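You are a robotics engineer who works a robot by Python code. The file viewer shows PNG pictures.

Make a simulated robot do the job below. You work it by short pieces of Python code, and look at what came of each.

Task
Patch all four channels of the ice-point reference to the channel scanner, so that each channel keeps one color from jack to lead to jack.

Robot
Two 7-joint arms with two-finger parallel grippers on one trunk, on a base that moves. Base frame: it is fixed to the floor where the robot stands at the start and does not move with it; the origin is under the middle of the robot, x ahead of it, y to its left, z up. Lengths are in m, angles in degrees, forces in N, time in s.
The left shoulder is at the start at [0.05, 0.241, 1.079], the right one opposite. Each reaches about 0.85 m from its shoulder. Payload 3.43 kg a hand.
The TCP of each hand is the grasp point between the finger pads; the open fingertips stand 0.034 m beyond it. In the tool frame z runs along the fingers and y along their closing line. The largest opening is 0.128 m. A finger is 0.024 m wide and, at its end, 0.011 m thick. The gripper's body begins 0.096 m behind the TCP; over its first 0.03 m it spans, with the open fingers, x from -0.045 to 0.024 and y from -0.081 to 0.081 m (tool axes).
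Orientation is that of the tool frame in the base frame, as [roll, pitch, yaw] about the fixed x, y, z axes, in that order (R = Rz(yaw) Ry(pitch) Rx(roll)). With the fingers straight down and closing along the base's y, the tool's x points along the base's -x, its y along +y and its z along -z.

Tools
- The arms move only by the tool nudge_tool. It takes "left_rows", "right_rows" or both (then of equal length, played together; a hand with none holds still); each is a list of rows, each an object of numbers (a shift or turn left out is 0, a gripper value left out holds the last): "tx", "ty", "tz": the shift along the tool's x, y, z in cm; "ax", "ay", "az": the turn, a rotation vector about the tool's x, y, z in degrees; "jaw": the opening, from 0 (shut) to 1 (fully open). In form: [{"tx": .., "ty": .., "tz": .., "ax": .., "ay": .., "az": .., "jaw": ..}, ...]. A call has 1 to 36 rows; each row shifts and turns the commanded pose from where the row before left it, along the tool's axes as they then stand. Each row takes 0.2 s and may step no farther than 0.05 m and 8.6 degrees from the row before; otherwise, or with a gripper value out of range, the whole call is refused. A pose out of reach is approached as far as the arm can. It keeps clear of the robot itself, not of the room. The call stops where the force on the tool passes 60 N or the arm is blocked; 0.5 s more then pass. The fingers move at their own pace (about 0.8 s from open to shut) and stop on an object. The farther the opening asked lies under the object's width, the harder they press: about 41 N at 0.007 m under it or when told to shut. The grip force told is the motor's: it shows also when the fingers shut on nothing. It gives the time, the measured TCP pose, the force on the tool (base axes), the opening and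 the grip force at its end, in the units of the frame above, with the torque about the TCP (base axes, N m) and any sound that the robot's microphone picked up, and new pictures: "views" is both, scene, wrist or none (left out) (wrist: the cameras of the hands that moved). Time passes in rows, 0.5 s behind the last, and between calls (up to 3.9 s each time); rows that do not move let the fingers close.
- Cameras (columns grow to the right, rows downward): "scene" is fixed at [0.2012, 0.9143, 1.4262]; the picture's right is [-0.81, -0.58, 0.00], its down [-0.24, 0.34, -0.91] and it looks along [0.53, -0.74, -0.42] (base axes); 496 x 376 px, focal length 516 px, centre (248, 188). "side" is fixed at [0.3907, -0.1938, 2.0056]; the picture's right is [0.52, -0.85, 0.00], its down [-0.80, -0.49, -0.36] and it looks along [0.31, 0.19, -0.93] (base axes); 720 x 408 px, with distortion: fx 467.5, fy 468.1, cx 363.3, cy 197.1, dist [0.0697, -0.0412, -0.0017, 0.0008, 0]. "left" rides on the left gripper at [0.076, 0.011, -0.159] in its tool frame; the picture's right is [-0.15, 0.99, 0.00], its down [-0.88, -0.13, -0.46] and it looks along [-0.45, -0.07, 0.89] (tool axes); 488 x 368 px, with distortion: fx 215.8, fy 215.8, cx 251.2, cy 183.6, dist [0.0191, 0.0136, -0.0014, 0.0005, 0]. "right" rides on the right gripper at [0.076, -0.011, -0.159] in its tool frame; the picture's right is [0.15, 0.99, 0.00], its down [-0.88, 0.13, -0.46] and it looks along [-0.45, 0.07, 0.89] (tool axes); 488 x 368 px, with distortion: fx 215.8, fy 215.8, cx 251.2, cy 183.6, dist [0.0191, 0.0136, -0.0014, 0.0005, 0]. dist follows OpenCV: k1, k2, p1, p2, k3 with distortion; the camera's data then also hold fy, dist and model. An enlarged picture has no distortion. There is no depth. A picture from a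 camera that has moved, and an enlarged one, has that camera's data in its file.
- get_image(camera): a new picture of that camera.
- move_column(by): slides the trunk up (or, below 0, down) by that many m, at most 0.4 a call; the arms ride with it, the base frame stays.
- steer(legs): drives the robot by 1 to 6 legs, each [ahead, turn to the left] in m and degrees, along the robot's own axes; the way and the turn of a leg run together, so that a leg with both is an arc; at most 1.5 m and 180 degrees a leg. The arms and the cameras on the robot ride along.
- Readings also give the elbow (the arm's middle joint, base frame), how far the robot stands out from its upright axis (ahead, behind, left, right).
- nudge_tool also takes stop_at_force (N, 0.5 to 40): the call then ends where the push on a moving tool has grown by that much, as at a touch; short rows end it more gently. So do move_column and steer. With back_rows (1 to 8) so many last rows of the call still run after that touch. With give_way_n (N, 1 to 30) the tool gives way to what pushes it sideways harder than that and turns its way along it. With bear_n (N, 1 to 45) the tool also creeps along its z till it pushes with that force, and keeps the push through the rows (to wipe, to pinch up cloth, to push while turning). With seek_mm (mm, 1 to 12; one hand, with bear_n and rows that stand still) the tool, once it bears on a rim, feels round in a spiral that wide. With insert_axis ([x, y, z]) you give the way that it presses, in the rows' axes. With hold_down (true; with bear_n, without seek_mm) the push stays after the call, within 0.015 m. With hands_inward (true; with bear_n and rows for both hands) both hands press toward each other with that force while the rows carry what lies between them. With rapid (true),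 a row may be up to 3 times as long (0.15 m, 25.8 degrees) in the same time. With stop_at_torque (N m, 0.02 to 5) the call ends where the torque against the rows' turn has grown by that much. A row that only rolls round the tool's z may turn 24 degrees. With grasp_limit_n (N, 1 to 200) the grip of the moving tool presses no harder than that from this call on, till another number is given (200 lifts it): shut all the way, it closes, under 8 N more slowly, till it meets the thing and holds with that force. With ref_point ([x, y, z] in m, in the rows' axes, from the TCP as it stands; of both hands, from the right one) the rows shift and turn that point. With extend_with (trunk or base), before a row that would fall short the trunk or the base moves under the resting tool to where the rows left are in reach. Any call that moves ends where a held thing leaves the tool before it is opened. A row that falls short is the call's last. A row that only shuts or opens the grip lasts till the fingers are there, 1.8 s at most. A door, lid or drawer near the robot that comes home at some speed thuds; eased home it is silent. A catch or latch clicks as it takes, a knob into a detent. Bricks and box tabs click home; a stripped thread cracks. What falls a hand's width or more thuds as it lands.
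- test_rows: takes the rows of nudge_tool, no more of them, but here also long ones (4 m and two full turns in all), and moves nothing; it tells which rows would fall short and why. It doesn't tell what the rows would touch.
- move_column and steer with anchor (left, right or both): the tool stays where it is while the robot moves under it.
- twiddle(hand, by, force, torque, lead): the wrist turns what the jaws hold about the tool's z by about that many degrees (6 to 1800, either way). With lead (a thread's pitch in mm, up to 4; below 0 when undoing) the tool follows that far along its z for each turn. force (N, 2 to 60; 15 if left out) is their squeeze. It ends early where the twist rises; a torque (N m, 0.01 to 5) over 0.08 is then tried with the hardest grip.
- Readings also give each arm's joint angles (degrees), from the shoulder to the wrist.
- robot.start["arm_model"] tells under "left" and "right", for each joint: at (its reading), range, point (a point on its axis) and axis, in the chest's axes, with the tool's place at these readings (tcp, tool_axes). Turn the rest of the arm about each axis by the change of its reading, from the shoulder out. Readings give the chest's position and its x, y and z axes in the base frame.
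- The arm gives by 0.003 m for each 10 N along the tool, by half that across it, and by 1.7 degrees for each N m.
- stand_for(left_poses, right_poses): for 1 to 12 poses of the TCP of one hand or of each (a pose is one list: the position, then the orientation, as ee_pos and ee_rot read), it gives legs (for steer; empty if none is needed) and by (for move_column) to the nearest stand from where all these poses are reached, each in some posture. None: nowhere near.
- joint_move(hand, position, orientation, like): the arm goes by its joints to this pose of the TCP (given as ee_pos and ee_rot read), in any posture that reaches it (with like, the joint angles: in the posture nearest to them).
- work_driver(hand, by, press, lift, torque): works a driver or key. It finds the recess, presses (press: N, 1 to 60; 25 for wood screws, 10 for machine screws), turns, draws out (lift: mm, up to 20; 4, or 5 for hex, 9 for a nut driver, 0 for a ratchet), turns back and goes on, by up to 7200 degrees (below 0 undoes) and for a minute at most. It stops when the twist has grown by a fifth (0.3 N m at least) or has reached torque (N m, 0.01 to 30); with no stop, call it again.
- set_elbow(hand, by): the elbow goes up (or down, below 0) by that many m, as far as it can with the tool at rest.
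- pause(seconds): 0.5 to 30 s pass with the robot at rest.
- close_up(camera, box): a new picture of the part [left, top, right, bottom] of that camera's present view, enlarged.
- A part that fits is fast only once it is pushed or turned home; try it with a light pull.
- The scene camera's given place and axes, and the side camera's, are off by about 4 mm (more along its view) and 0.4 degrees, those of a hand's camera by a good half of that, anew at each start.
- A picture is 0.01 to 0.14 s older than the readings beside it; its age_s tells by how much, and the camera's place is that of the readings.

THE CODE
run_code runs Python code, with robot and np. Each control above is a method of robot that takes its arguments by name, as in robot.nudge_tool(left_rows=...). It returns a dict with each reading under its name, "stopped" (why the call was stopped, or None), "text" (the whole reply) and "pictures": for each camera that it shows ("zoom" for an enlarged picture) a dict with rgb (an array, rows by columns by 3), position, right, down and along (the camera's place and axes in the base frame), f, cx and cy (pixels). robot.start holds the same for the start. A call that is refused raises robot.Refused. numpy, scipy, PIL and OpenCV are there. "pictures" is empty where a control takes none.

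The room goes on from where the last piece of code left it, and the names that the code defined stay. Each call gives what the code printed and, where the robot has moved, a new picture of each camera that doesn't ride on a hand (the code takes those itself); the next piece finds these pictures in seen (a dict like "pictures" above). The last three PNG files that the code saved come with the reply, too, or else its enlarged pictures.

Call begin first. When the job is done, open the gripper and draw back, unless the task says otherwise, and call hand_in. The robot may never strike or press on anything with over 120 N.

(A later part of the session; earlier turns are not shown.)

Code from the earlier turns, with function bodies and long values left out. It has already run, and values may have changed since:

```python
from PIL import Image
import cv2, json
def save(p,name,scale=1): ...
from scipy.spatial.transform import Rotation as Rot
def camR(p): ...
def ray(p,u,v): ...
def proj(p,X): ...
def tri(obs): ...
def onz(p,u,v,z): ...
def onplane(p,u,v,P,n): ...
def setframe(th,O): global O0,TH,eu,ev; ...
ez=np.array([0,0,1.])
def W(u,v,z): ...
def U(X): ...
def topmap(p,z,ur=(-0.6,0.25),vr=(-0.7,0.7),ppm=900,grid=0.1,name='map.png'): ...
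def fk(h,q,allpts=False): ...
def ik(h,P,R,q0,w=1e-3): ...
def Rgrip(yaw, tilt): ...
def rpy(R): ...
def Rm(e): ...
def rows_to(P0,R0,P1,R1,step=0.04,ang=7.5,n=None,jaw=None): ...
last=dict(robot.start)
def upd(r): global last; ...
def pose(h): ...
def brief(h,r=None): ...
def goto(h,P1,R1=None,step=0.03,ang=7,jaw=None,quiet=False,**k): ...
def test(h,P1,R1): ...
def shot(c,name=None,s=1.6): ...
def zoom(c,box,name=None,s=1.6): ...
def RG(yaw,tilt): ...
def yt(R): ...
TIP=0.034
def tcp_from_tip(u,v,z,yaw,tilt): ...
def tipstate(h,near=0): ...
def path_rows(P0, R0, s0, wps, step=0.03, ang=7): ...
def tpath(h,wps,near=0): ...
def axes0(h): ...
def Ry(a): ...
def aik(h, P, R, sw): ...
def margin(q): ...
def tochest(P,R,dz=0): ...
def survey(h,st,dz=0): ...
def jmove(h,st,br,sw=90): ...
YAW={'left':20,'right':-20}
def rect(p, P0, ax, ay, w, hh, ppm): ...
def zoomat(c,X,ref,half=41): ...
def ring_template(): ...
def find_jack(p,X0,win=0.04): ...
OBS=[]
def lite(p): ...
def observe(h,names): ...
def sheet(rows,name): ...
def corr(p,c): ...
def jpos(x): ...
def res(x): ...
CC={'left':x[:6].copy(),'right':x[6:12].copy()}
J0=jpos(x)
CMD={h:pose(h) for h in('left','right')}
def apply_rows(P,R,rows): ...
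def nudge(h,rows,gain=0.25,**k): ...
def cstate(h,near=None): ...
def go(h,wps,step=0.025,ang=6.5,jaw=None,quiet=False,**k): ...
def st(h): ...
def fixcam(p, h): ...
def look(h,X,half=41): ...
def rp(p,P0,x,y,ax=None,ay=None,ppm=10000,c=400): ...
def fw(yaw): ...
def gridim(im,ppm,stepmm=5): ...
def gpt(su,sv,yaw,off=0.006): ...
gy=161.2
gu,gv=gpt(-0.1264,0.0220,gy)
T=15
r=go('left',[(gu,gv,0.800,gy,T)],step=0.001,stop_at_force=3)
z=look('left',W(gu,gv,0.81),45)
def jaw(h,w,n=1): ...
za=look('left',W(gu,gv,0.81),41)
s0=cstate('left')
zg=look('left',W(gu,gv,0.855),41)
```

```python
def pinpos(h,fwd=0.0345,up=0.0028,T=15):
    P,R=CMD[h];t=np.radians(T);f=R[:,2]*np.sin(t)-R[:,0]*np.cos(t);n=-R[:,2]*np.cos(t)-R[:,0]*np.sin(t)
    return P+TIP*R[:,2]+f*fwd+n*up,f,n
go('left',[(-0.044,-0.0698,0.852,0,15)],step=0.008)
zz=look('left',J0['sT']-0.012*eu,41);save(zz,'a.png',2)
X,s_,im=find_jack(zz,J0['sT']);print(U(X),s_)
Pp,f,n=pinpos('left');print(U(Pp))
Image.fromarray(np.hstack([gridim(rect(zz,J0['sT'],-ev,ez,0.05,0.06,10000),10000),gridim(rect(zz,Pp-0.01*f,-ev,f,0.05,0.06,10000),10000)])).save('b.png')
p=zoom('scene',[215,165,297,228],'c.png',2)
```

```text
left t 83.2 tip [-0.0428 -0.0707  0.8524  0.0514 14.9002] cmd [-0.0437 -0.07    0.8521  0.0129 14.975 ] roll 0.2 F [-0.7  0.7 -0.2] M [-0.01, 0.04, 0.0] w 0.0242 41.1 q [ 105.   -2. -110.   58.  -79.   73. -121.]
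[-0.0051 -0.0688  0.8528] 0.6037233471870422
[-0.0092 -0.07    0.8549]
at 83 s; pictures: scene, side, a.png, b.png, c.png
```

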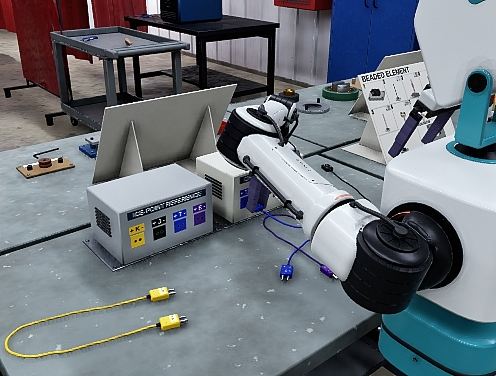

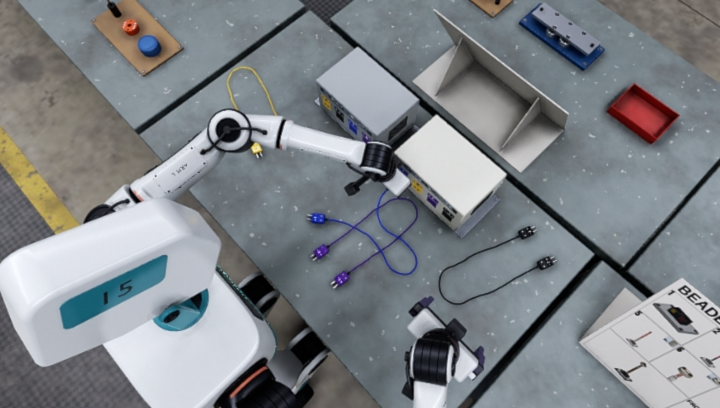

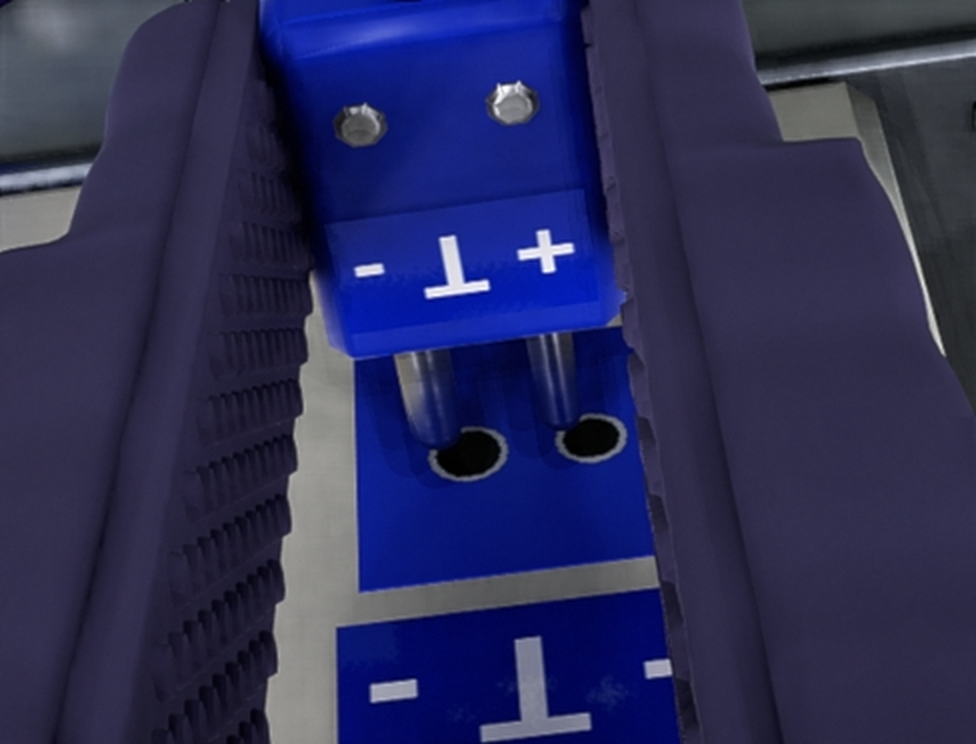

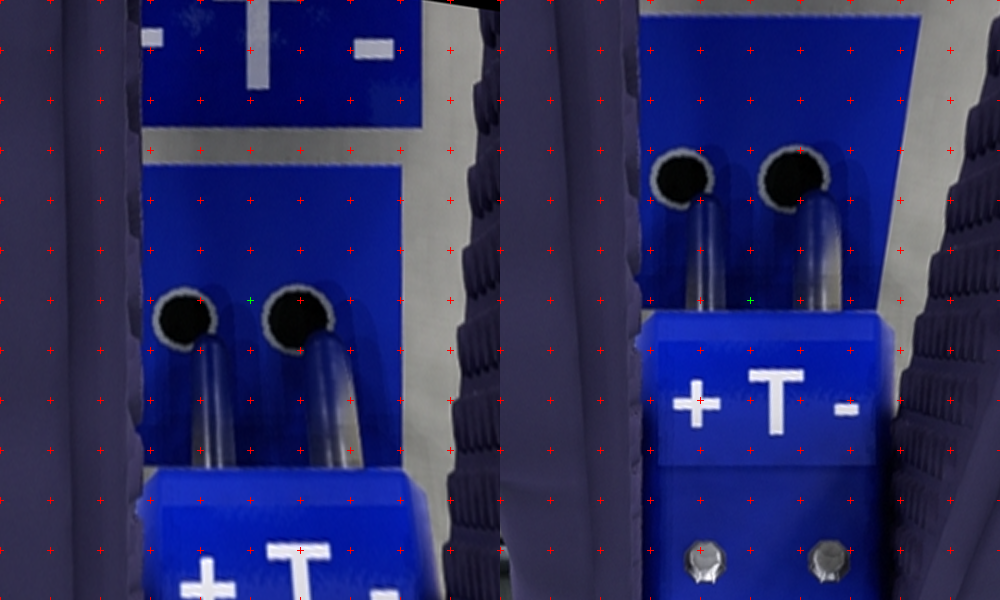

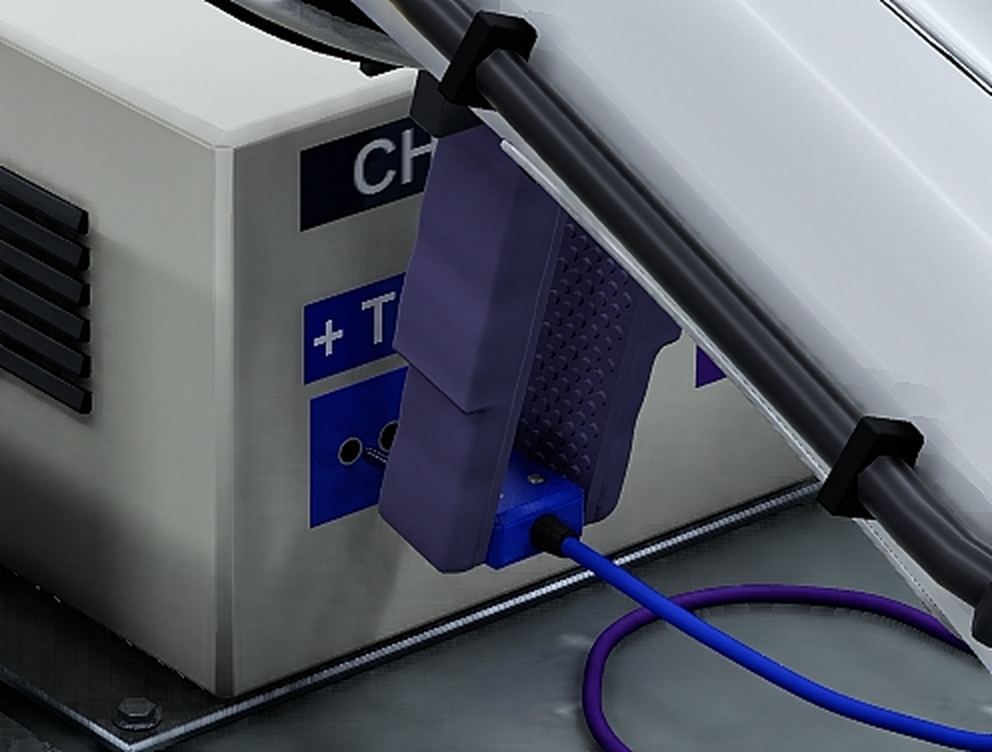

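```python
def rel(h,du=0,dv=0,dz=0,dyaw=0,dt=0,**k):
    return go(h,cstate(h)+np.array([du,dv,dz,dyaw,dt]),**k)
def view(h,n,name='b.png',T=15,fwd=0.0345):
    zz=look(h,J0[n]-0.012*eu,41);Pp,f,nn=pinpos(h,fwd=fwd,T=T)
    a=cv2.resize(zz['rgb'][::-1,::-1].copy(),(787,600),interpolation=cv2.INTER_CUBIC)
    Image.fromarray(np.hstack([a,gridim(rect(zz,Pp-0.01*f,np.cross(f,nn),f,0.05,0.06,10000),10000)])).save(name);return zz
rel('left',dv=0.0023,dz=-0.0004,dyaw=-0.1)
view('left','sT','a.png')
r=rel('left',du=0.009,step=0.001,stop_at_force=4)
view('left','sT','b.png');
```

```text
left t 84.0 tip [-0.0425 -0.0673  0.8519  0.0518 15.0002] cmd [-0.0434 -0.0676  0.8517 -0.0524 14.9812] roll 0.2 F [-0.4 -0.  -0.5] M [-0.02, 0.03, -0.02] w 0.0241 41.5 q [ 105.   -2. -110.   59.  -79.   73. -121.]
!! stopped in row 9 (left hand): the force on the tool changed by as much as was asked; the commanded pose now lies on the row's line, as far along as the tool got []
left t 86.6 tip [-0.0361 -0.0695  0.8528 -0.1252 14.6   ] cmd [-0.0359 -0.0694  0.8528 -0.0816 14.8287] roll -0.1 F [-0.7 -1.3 -1.3] M [-0.01, 0.0, -0.04] w 0.0241 40.4 q [ 104.   -3. -110.   55.  -79.   73. -124.]
at 87 s; pictures: scene, side, a.png, b.png
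```

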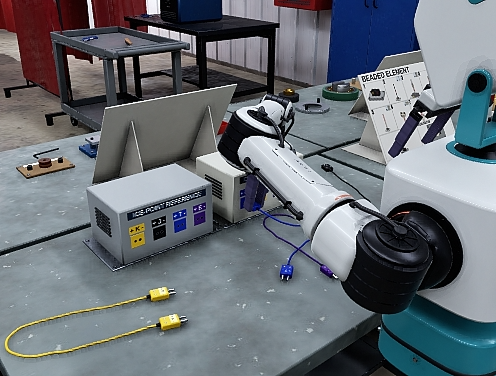

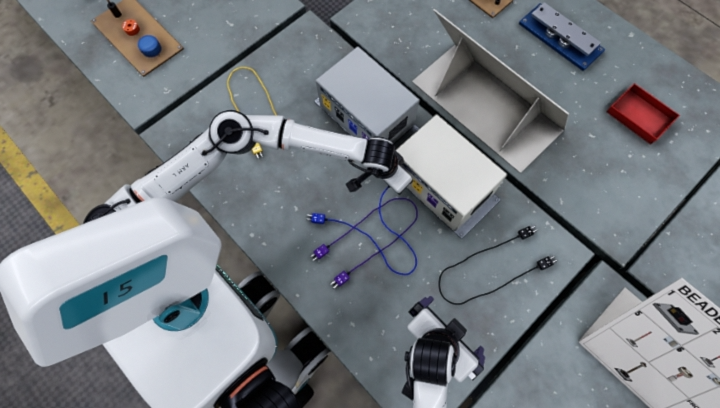

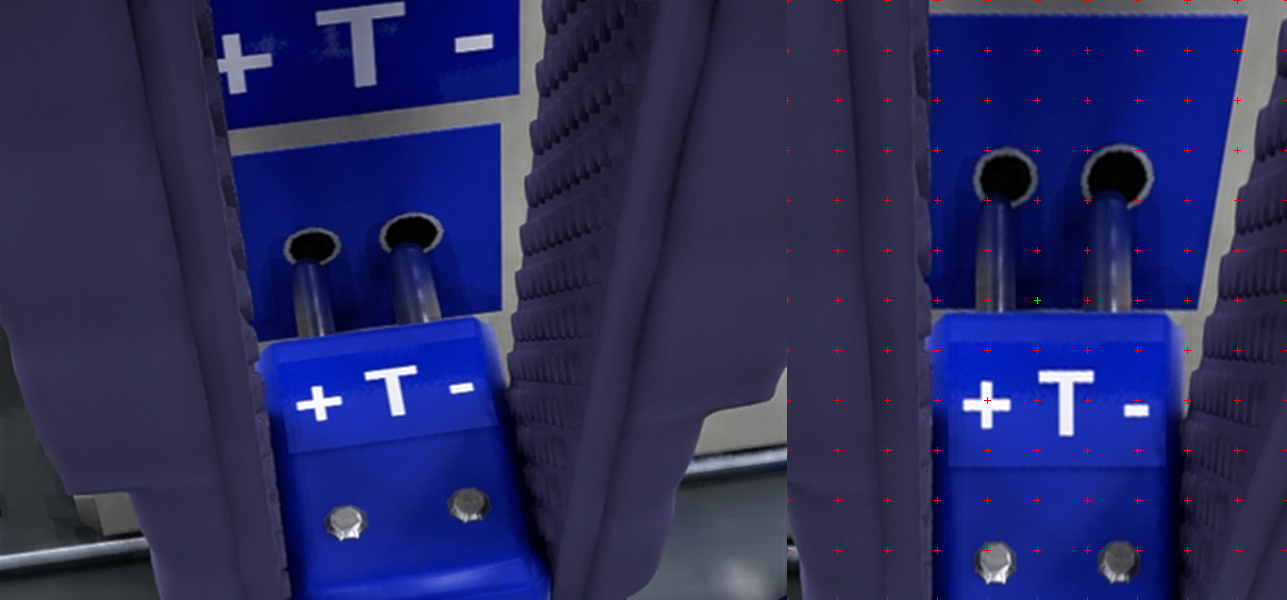

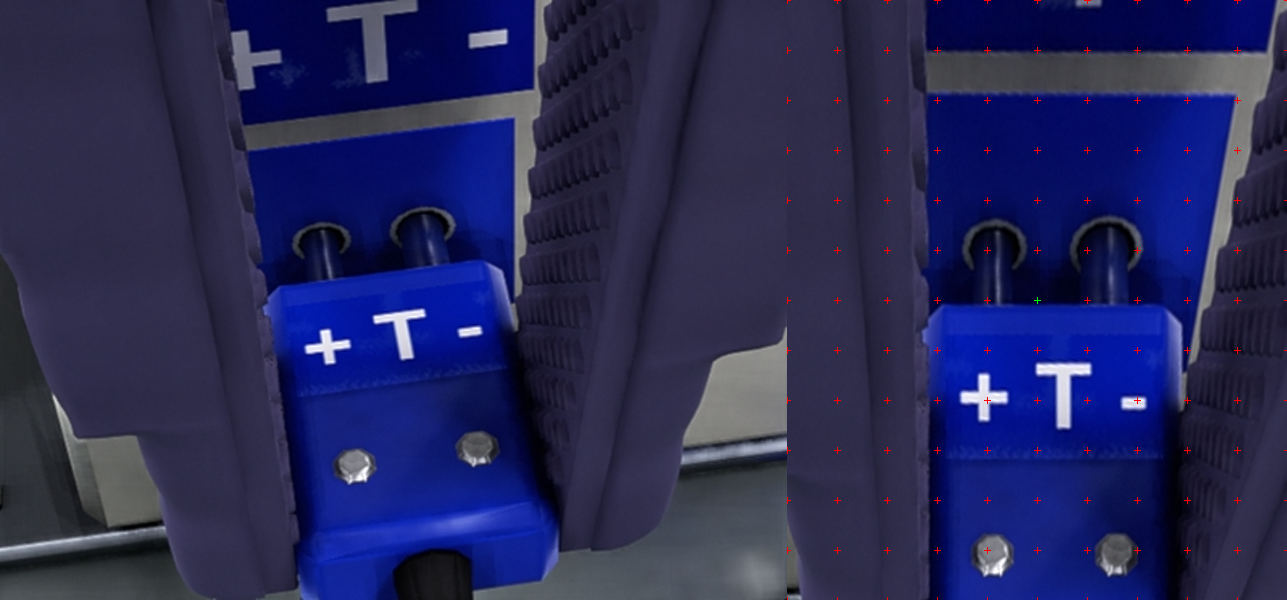

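```python
for i in range(4):
    r=rel('left',du=0.003,step=0.001,stop_at_force=15)
    if r['stopped']:break
print([l for l in r['text'].split('\n') if 'sound' in l or 'click' in l or 'heard' in l])
view('left','sT','a.png');
```

```text
left t 87.5 tip [-0.036  -0.0693  0.8529 -0.225  14.5   ] cmd [-0.0337 -0.0694  0.8528 -0.1175 14.7465] roll -0.1 F [-4.7 -1.   3.3] M [-0.01, 0.04, -0.04] w 0.0241 40.8 q [ 104.   -3. -110.   55.  -78.   74. -124.]
left t 88.5 tip [-0.0323 -0.0694  0.8519 -0.1255 14.8   ] cmd [-0.0311 -0.0694  0.8526 -0.1195 14.7599] roll -0.1 F [-4.8 -2.2  4.6] M [-0.07, -0.02, -0.05] w 0.0241 41.2 q [ 104.   -3. -110.   54.  -79.   74. -125.]
left t 89.3 tip [-0.0305 -0.0686  0.8536 -0.2249 14.4   ] cmd [-0.0287 -0.0692  0.8529 -0.1459 14.6699] roll -0.1 F [-9.2  0.3  4.4] M [0.03, 0.1, 0.04] w 0.0241 40.8 q [ 104.   -4. -110.   52.  -78.   74. -126.]
left t 90.2 tip [-0.0296 -0.0694  0.8532 -0.3245 14.2   ] cmd [-0.0267 -0.0693  0.8529 -0.1906 14.5524] roll -0.1 F [-11.7   0.4   3.6] M [0.02, 0.18, 0.01] w 0.0241 41.6 q [ 103.   -4. -110.   51.  -78.   74. -127.]
[]
at 90 s; pictures: scene, side, a.png
```

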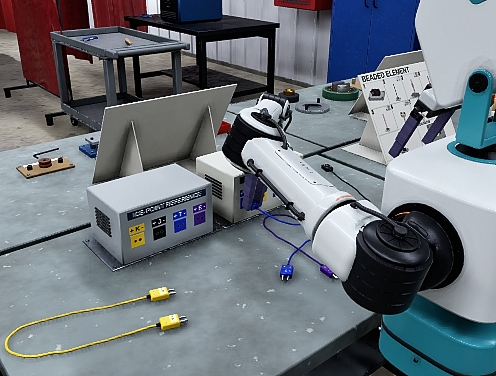

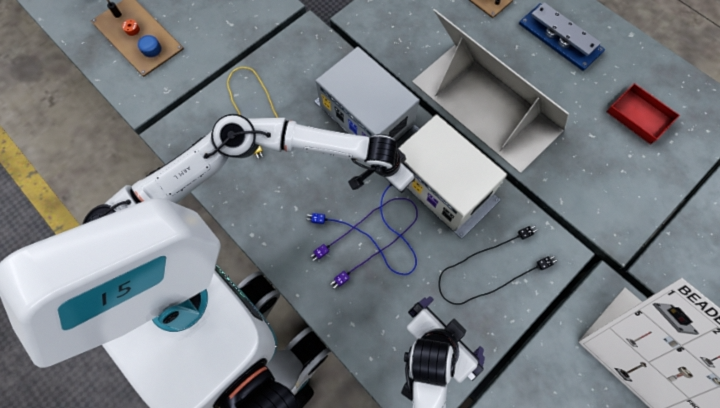

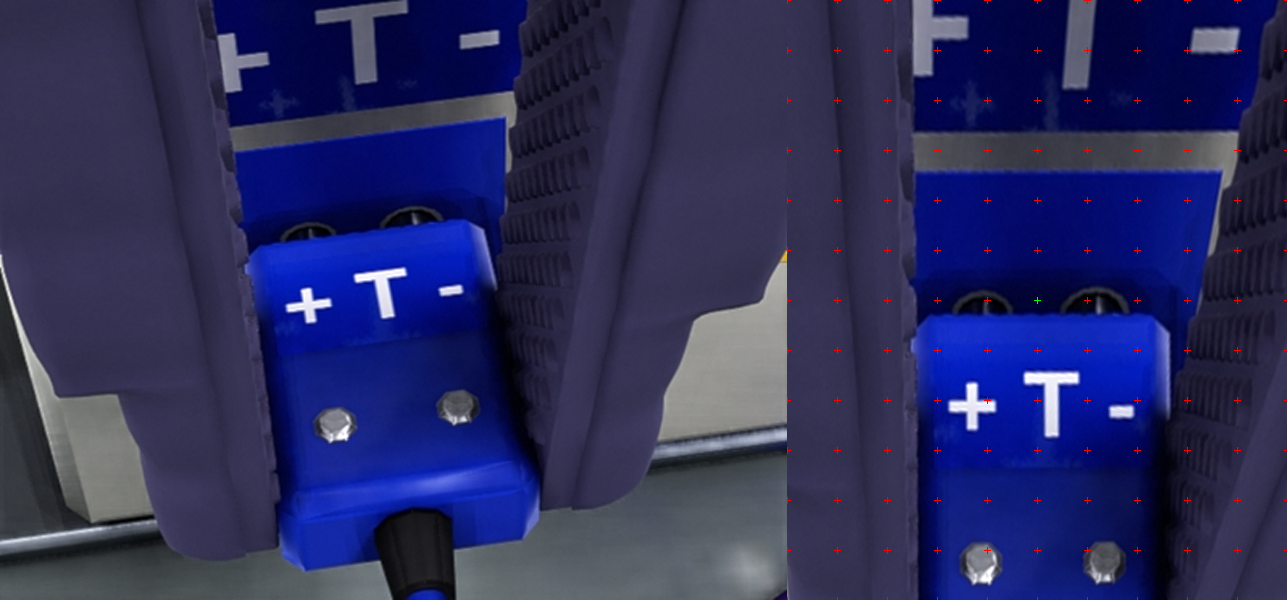

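```python
def fU(h): return np.array(last[h+'_ft_force'])@np.array([eu,ev,ez]).T
def extra(r): 
    l=[l for l in r['text'].split('\n') if not any(l.startswith(k) for k in('time','left_','right_','trunk','robot x','stands','chest','left joints','right joints'))]
    if l:print('  >',l)
for i in range(6):
    F_=fU('left')
    r=nudge('left',path_rows(*CMD['left'],cstate('left'),[cstate('left')+np.array([0.002,np.clip(F_[1]*1e-4,-5e-4,5e-4),np.clip(F_[2]*1e-4,-5e-4,5e-4),0,0])],0.0011)[0],gain=0,stop_at_force=15);st('left');extra(r)
    if r['stopped'] or fU('left')[0]<-24:break
view('left','sT','a.png');p=zoom('scene',[215,165,297,228],'c.png',2)
```

```text
left t 90.9 tip [-0.0262 -0.0682  0.8541 -0.3491 14.2002] cmd [-0.0247 -0.0692  0.8533 -0.1906 14.5524] roll -0.2 F [-9.7 -2.8  2.7] M [-0.07, 0.22, -0.01] w 0.0241 41.6 q [ 103.   -4. -109.   50.  -78.   74. -127.]
  > ['heard: snap']
left t 91.5 tip [-0.0263 -0.0684  0.8536 -0.3487 14.1002] cmd [-0.0227 -0.0695  0.8536 -0.1906 14.5524] roll -0.2 F [-10.6  -0.5   1.8] M [0.04, 0.22, -0.02] w 0.0241 41.2 q [ 103.   -5. -109.   49.  -78.   75. -128.]
left t 92.2 tip [-0.0265 -0.0684  0.8537 -0.3239 13.8   ] cmd [-0.0207 -0.0696  0.8538 -0.1906 14.5524] roll -0.1 F [-17.    1.    4.6] M [0.05, 0.24, 0.0] w 0.0241 40.6 q [ 103.   -5. -109.   48.  -78.   75. -128.]
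resync [-6.744   2.8699 -0.229 ]
left t 92.8 tip [-0.0265 -0.0684  0.8538 -0.2767 13.5   ] cmd [-0.0265 -0.0684  0.8538 -0.2767 13.5   ] roll 0.1 F [-21.8   3.2   3.5] M [0.12, 0.25, 0.04] w 0.0241 40.7 q [ 102.   -6. -109.   47.  -78.   75. -129.]
left t 93.5 tip [-0.0265 -0.0683  0.854  -0.354  13.3002] cmd [-0.0245 -0.068   0.8542 -0.2767 13.5   ] roll 0.2 F [-24.5   2.8   3.4] M [0.12, 0.34, 0.07] w 0.0241 41.3 q [ 102.   -6. -109.   47.  -77.   76. -129.]
at 94 s; pictures: scene, side, a.png, c.png
```

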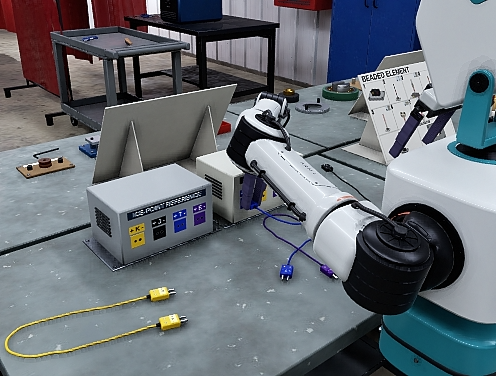

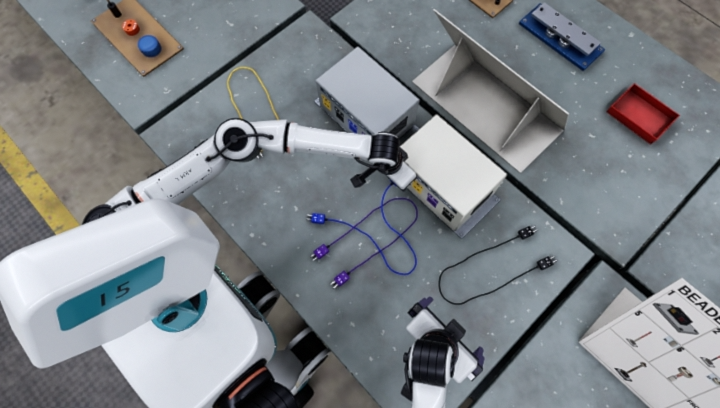

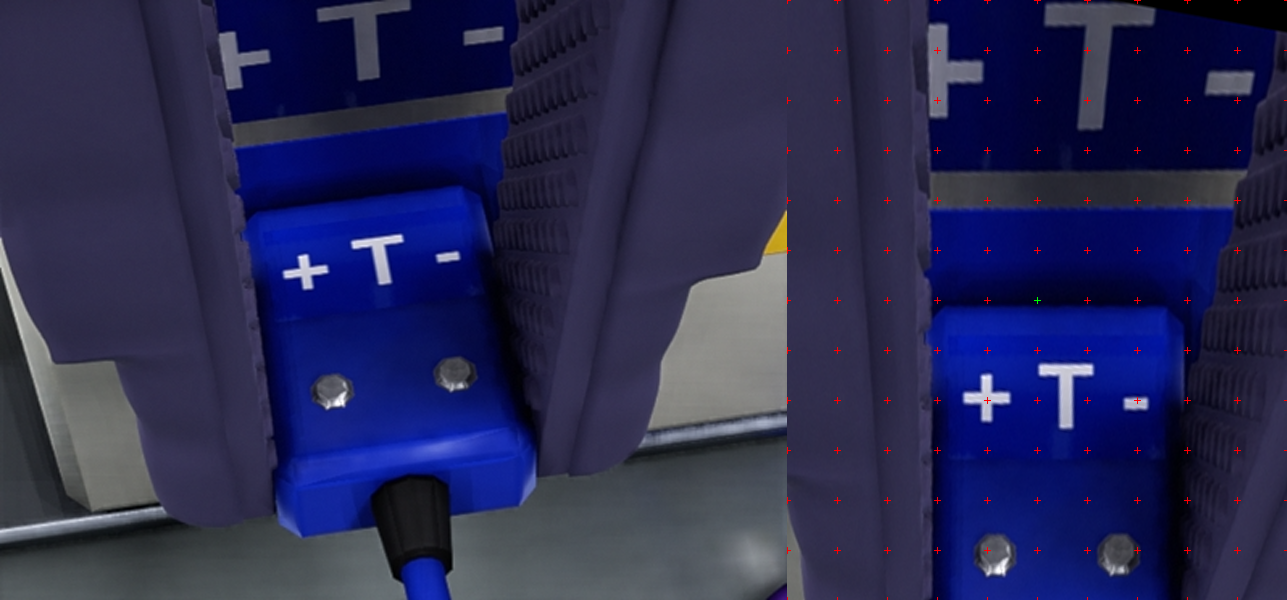

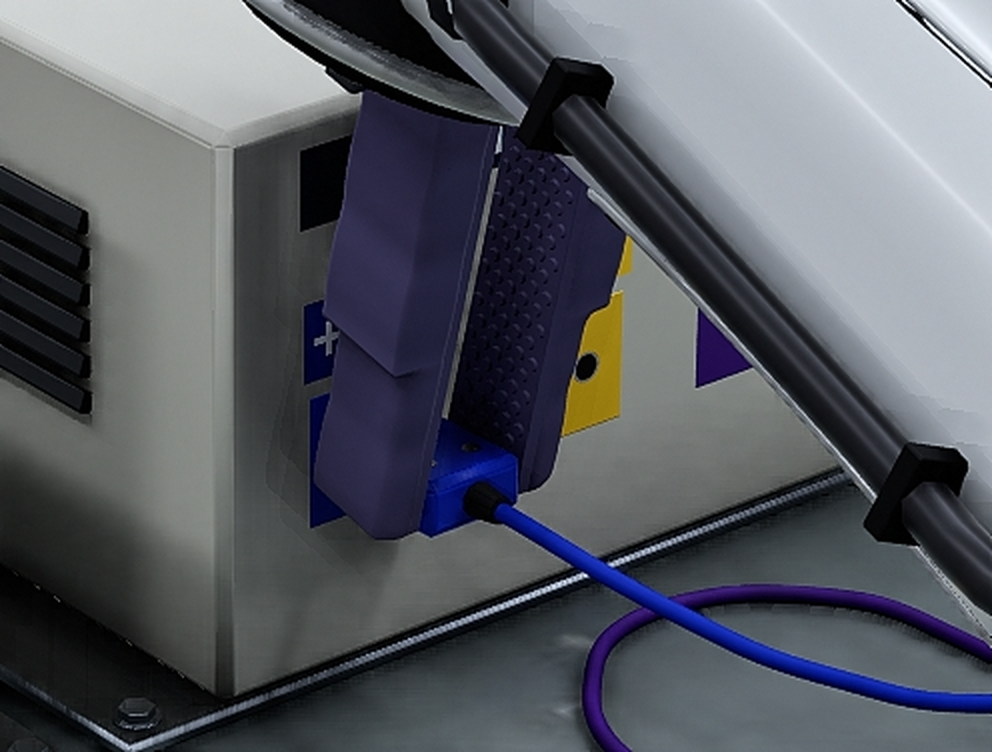

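```python
def raw(h,d,n=1,**k):
    # small shift given in table axes, no tracking
    R=pose(h)[1];t=R.T@(d[0]*eu+d[1]*ev+d[2]*ez)*100/n
    return upd(robot.nudge_tool(**{h+'_rows':[dict(tx=float(t[0]),ty=float(t[1]),tz=float(t[2]))]*n},**k))
def unload(h):
    for i in range(8):
        F_=fU(h)
        if abs(F_[0])<2.5 and np.abs(F_[1:]).max()<3.5:break
        d=np.clip(F_*np.array([2.8e-4,1e-4,1e-4]),-0.004,0.004);r=raw(h,d,2);extra(r)
    print('unloaded',i,fU(h),tipstate(h))
def release(h,up=0.07):
    r=upd(robot.nudge_tool(**{h+'_rows':[dict(jaw=0.27)]}));extra(r);CMD[h]=pose(h);YAW[h]=0;st(h)
    r=rel(h,du=-0.012,dz=0.03,step=0.008,stop_at_force=8);extra(r)
    if not r['stopped']: r=rel(h,du=-0.03,dz=up-0.03);extra(r)
unload('left');release('left')
p=zoom('scene',[215,165,297,228],'a.png',2)
z=look('left',J0['sT']-0.02*eu,50);save(z,'b.png',2)
```

```text
unloaded 4 [-1.3115 -1.6911 -2.8   ] [-0.0264 -0.0683  0.8534 -0.225  14.5   ]
left t 97.7 tip [-0.0261 -0.0685  0.8534  0.0743 14.9   ] cmd [-0.0261 -0.0685  0.8534  0.0743 14.9   ] roll -0.1 F [-0.4  0.3  0.6] M [0.0, 0.02, 0.01] w 0.034 0.1 q [ 103.   -4. -110.   51.  -79.   74. -126.]
left t 99.5 tip [-0.0365 -0.0693  0.8823  0.0741 15.    ] cmd [-0.0377 -0.0687  0.8831  0.0743 14.925 ] roll -0.1 F [-0.5 -0.  -0.1] M [0.03, 0.0, 0.03] w 0.034 0.2 q [ 107.   -3. -108.   55.  -78.   76. -124.]
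left t 100.4 tip [-0.0658 -0.0671  0.9232  0.0482 15.0002] cmd [-0.0672 -0.0683  0.9231  0.0678 14.9438] roll -0.2 F [0.1 0.3 0.9] M [-0.03, -0.01, 0.03] w 0.034 0.2 q [ 112.    1. -106.   64.  -76.   79. -120.]
at 100 s; pictures: scene, side, a.png, b.png
```

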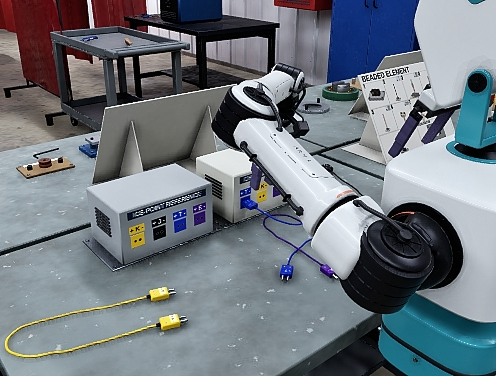

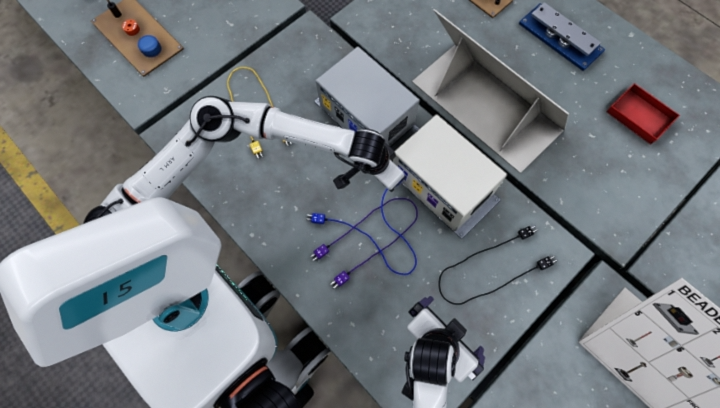

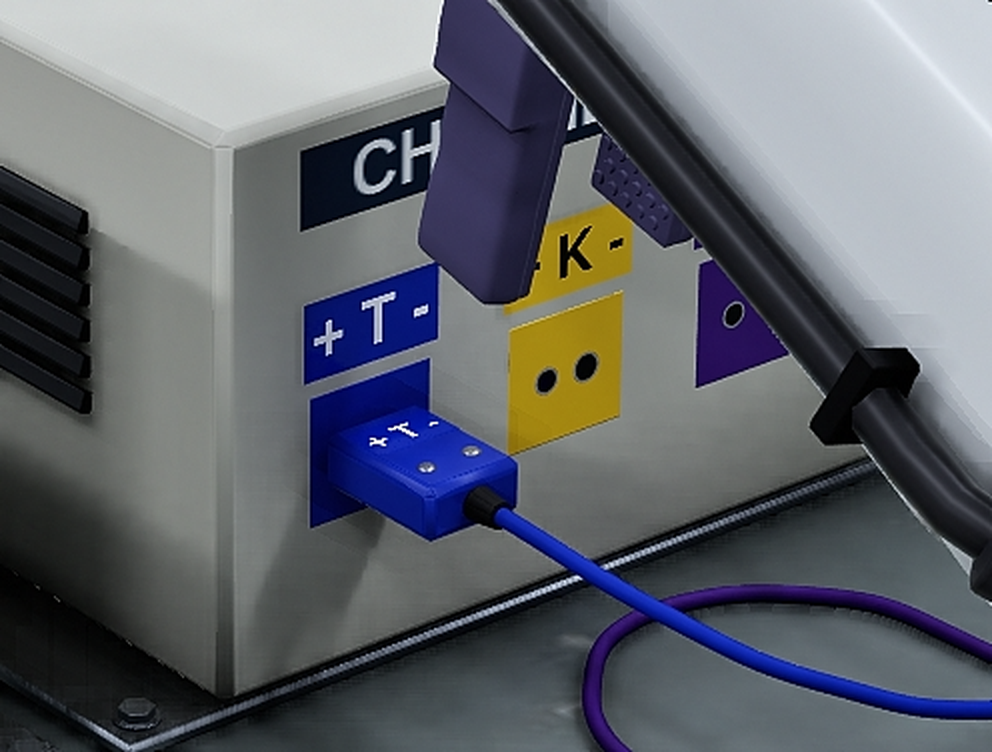

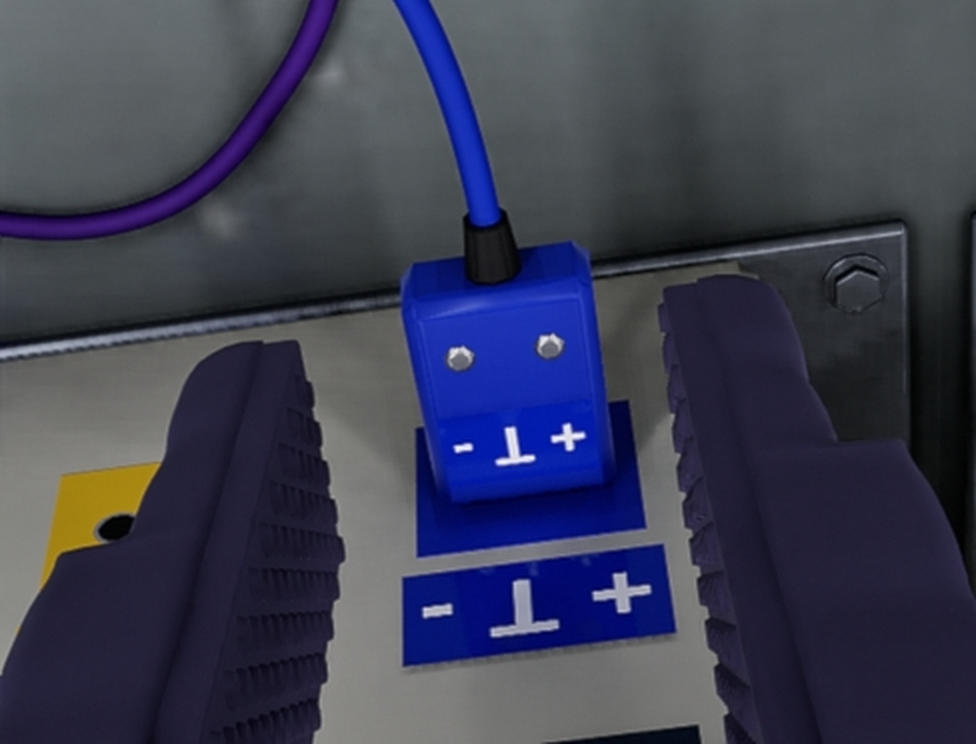

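```python
def hover(h,u,v,yaw,T=15,z=0.85,via=None,name='a.png'):
    wps=(via or [])+[(u,v,z+0.04,yaw,T),(u,v,z,yaw,T)]
    go(h,wps,jaw=0.4);return pl_look(h,u,v,yaw,name)
def pl_look(h,u,v,yaw,name='a.png'):
    global PL
    c=W(u,v,0.8134);z=look(h,c,45);PL=(c,yaw)
    full=cv2.resize(shot(h)['rgb'][::-1,::-1].copy(),(1061,800),interpolation=cv2.INTER_CUBIC)
    Image.fromarray(np.hstack([gridim(rect(z,c,fw(yaw-90),fw(yaw),0.06,0.08,10000),10000),full[:,130:930]])).save(name);return z
def plug_from(sl,sr,pl_=None,pr_=None):
    # pixel places of the two screws (left, right) and optionally the pin ends in the rectified picture
    c,yaw=PL;m=(np.array(sl)+sr)/2;X=c+fw(yaw-90)*(m[0]-300)/1e4-fw(yaw)*(m[1]-400)/1e4
    a=np.degrees(np.arctan2(-(sr[1]-sl[1]),sr[0]-sl[0]))
    if pl_ is not None:
        p=(np.array(pl_)+pr_)/2;a2=np.degrees(np.arctan2(-(p[0]-m[0]),-(p[1]-m[1])));print('angles',a,a2);a=(a+2*a2)/3
    print('screws',U(X),'yaw',yaw+a,'spacing',np.linalg.norm(np.array(sl)-sr));return U(X)[0],U(X)[1],yaw+a
hover('left',-0.24,0.02,128,via=[(-0.15,0.0,0.93,50,15)]);
```

```text
left t 105.3 tip [ -0.2377   0.0222   0.8496 127.9482  15.0002] cmd [ -0.2394   0.0206   0.8499 127.9871  15.    ] roll -0.2 F [ 0.2  0.1 -0.3] M [-0.01, 0.01, 0.03] w 0.0507 0.0 q [ 121.    6. -124.   89.  -52.   79.   12.]
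at 105 s; pictures: scene, side, a.png
```

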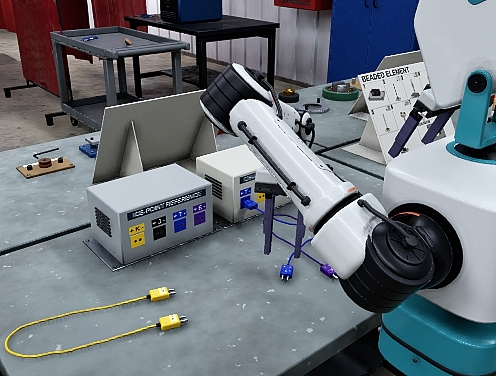

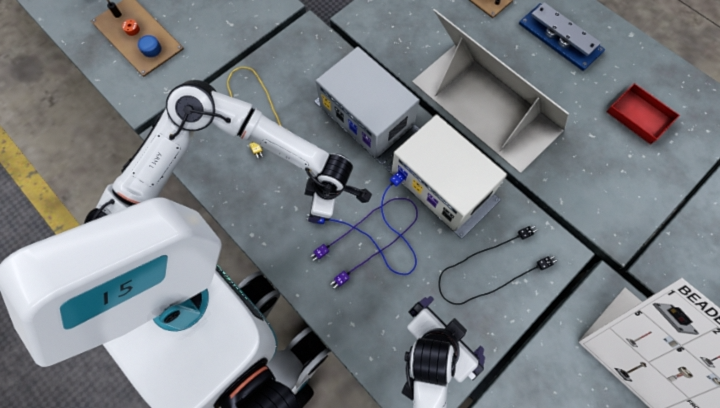

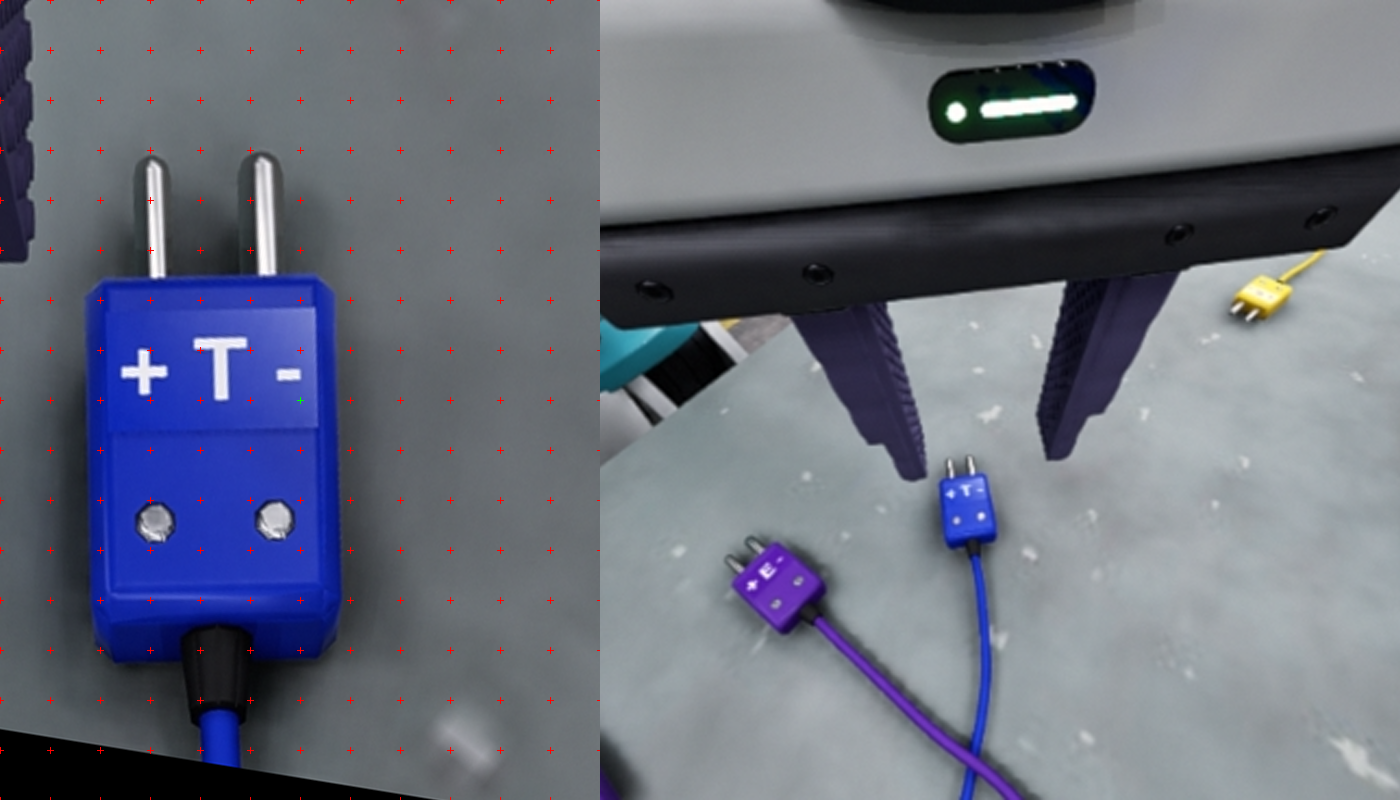

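```python
GR={}
def pick(h,su,sv,gy,T=15,off=0.006,lift=0.02):
    gu,gv=gpt(su,sv,gy,off);zt=0.8003+0.012*np.sin(np.radians(T))
    go(h,[(gu,gv,0.835,gy,T)],quiet=True)
    r=go(h,[(gu,gv,zt+0.006,gy,T)],step=0.01,stop_at_force=8,quiet=True)
    if r['stopped']: st(h);raise Exception('early touch')
    r=go(h,[(gu,gv,zt-0.005,gy,T)],step=0.001,stop_at_force=3)
    if not r['stopped']: raise Exception('no touch')
    s0=cstate(h)
    if abs(s0[2]-zt)>0.0035: raise Exception('odd height')
    rel(h,dz=0.0007,jaw=0.25,quiet=True);jaw(h,0,2);st(h)
    GR[h]=dict(T=T,fwd=0.0405-off,up=0.0065-0.0007-0.012*np.sin(np.radians(T)))
    r=rel(h,dz=lift,step=0.008);extra(r)
su,sv,gy=plug_from((155,522),(275,520),(152,170),(261,168))
pick('left',su,sv,gy)
z=look('left',CMD['left'][0]+0.03*CMD['left'][1][:,2],41);save(z,'a.png',1.5)
```

```text
angles 0.9548412538721887 1.3832940272362007
screws [-0.2392  0.0052  0.8134] yaw 129.24047643611488 spacing 120.01666550941998
!! stopped in row 8 (left hand): the force on the tool changed by as much as was asked; the commanded pose now lies on the row's line, as far along as the tool got []
left t 109.7 tip [ -0.2426   0.0088   0.803  129.2743  14.9   ] cmd [ -0.2426   0.0088   0.8031 129.254   14.96  ] roll -0.1 F [-0.3 -0.6  1. ] M [0.0, -0.03, 0.0] w 0.0507 0.1 q [ 116.    3. -126.   89.  -54.   75.   16.]
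left t 111.4 tip [ -0.2432   0.0116   0.8039 129.2486  14.9002] cmd [ -0.2429   0.0099   0.8038 129.2569  14.936 ] roll -0.2 F [1.3 0.3 0.2] M [0.03, -0.02, 0.0] w 0.0242 41.2 q [ 116.    3. -126.   89.  -54.   75.   16.]
left t 112.8 tip [ -0.2429   0.0112   0.8236 129.2743  14.9   ] cmd [ -0.2429   0.0102   0.8238 129.2613  14.927 ] roll -0.1 F [-0.6 -0.2  0.4] M [-0.02, 0.0, 0.0] w 0.0242 40.9 q [ 118.    4. -124.   89.  -53.   77.   16.]
at 113 s; pictures: scene, side, a.png
```

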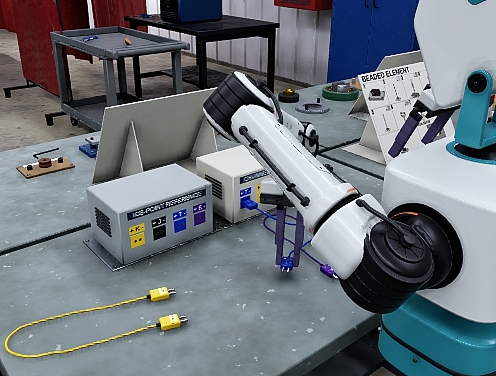

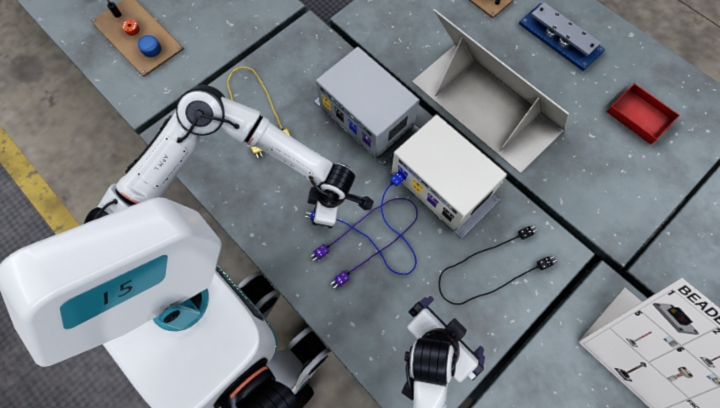

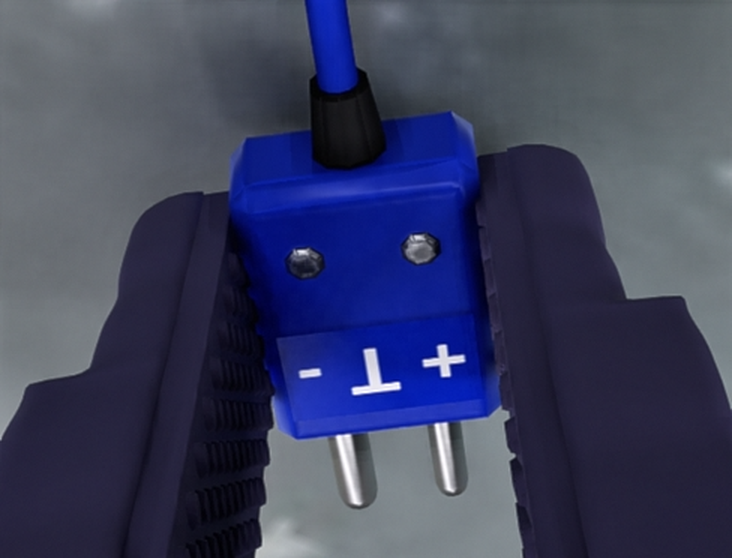

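```python
MOUNT={}
for h in('left','right'):
    L=[(o['pose'][1].T@(o['p']['position']-o['pose'][0]),o['pose'][1].T@camR(o['p'])) for o in OBS if o['h']==h]
    t=np.array([l[0] for l in L]);Rs=Rot.from_matrix([l[1] for l in L]);print(t.mean(0),t.std(0),np.degrees((Rs.mean().inv()*Rs).as_rotvec().std(0)))
    MOUNT[h]=(t.mean(0),Rs.mean().as_matrix())
def fixcam(p,h):
    P,R=CMD[h];q=dict(p);q['position']=P+R@MOUNT[h][0];q['right'],q['down'],q['along']=(R@MOUNT[h][1]).T
    return corr(q,CC[h])
go('left',[(-0.235,0.08,0.826,95,15),(-0.18,0.115,0.835,45,15),(-0.11,0.123,0.853,5,15),(-0.07,0.1235,0.8525,0,15)],step=0.015,ang=5.5)
shot('left','b.png',2)
go('left',[(-0.044,0.1235,0.8525,0,15)],step=0.008)
view('left','iT','a.png');
```

```text
[ 0.077   0.012  -0.1594] [0.0007 0.0009 0.0007] [0.09   0.0521 0.075 ]
[ 0.077  -0.012  -0.1589] [0.0006 0.0006 0.0011] [0.0799 0.1061 0.0583]
left t 118.9 tip [-0.07    0.1207  0.8506 -0.2511 14.8002] cmd [-0.07    0.1228  0.852  -0.0628 14.9499] roll -0.2 F [ 0.5  0.2 -0.7] M [-0.05, -0.01, 0.01] w 0.0241 41.1 q [ 114.   30. -118.   88.  -80.   66. -126.]
left t 120.0 tip [-0.043   0.1227  0.8526 -0.1511 14.8002] cmd [-0.0438  0.1233  0.8525 -0.0378 14.95  ] roll -0.2 F [ 0.1 -0.2 -0.3] M [-0.01, -0.02, -0.01] w 0.0241 40.8 q [ 112.   27. -119.   81.  -78.   66. -131.]
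at 120 s; pictures: scene, side, b.png, a.png
```

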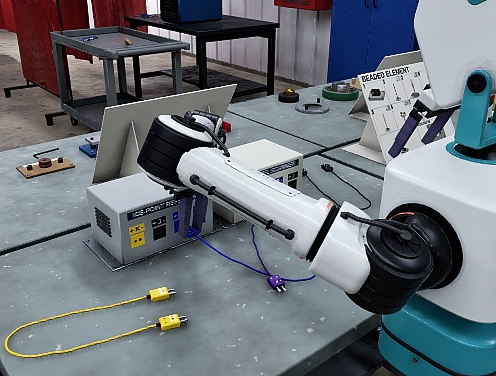

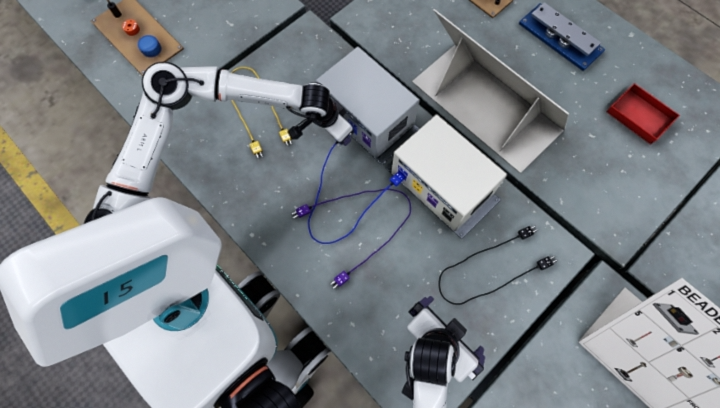

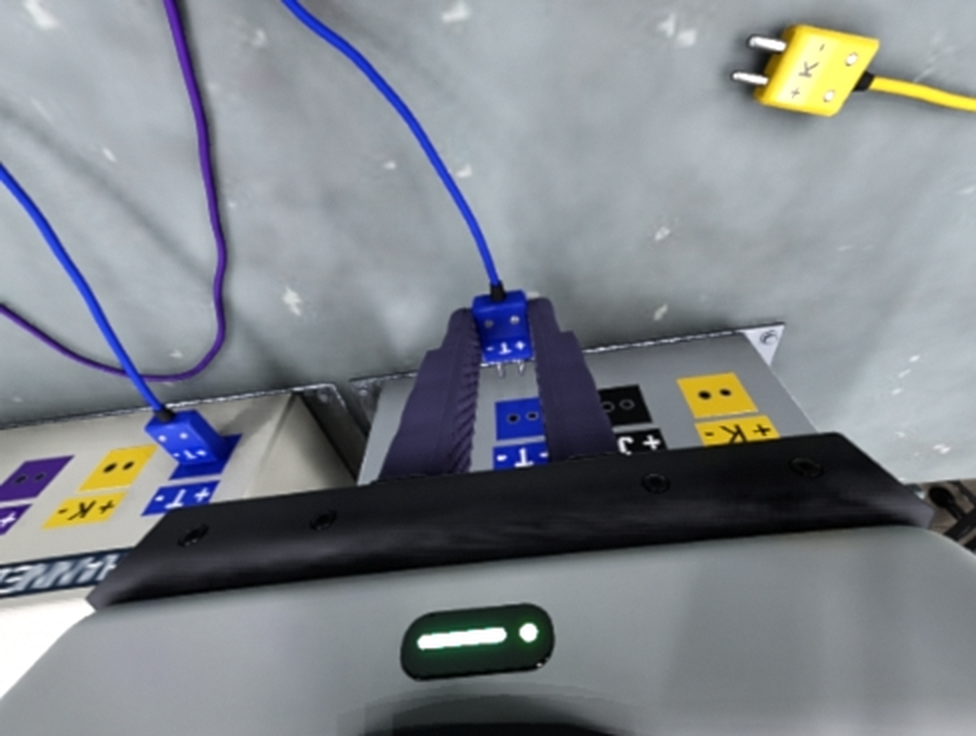

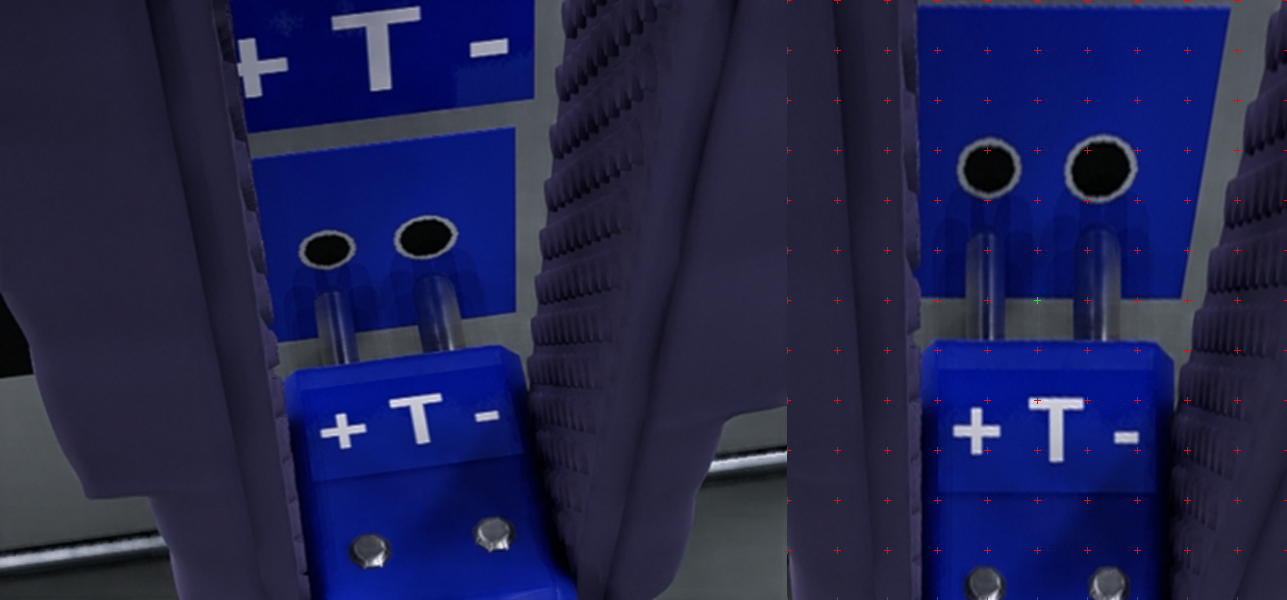

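```python
rel('left',du=0.003,dv=-0.0004,dz=0.0005)
r=rel('left',du=0.009,step=0.001,stop_at_force=4);extra(r)
view('left','iT','a.png');
```

```text
left t 120.5 tip [-0.0413  0.1229  0.8522 -0.1508 14.7002] cmd [-0.0409  0.1229  0.8528 -0.0661 14.8875] roll -0.2 F [0.6 0.2 0.2] M [-0.03, -0.01, -0.03] w 0.0241 41.0 q [ 112.   27. -119.   80.  -78.   66. -131.]
left t 122.6 tip [-0.0336  0.1241  0.8529 -0.2497 14.4002] cmd [-0.0323  0.1232  0.8528 -0.1122 14.7656] roll -0.2 F [-3.2  0.1  0.7] M [-0.04, 0.1, -0.04] w 0.0241 41.1 q [ 111.   26. -118.   77.  -77.   67. -133.]
at 123 s; pictures: scene, side, a.png
```

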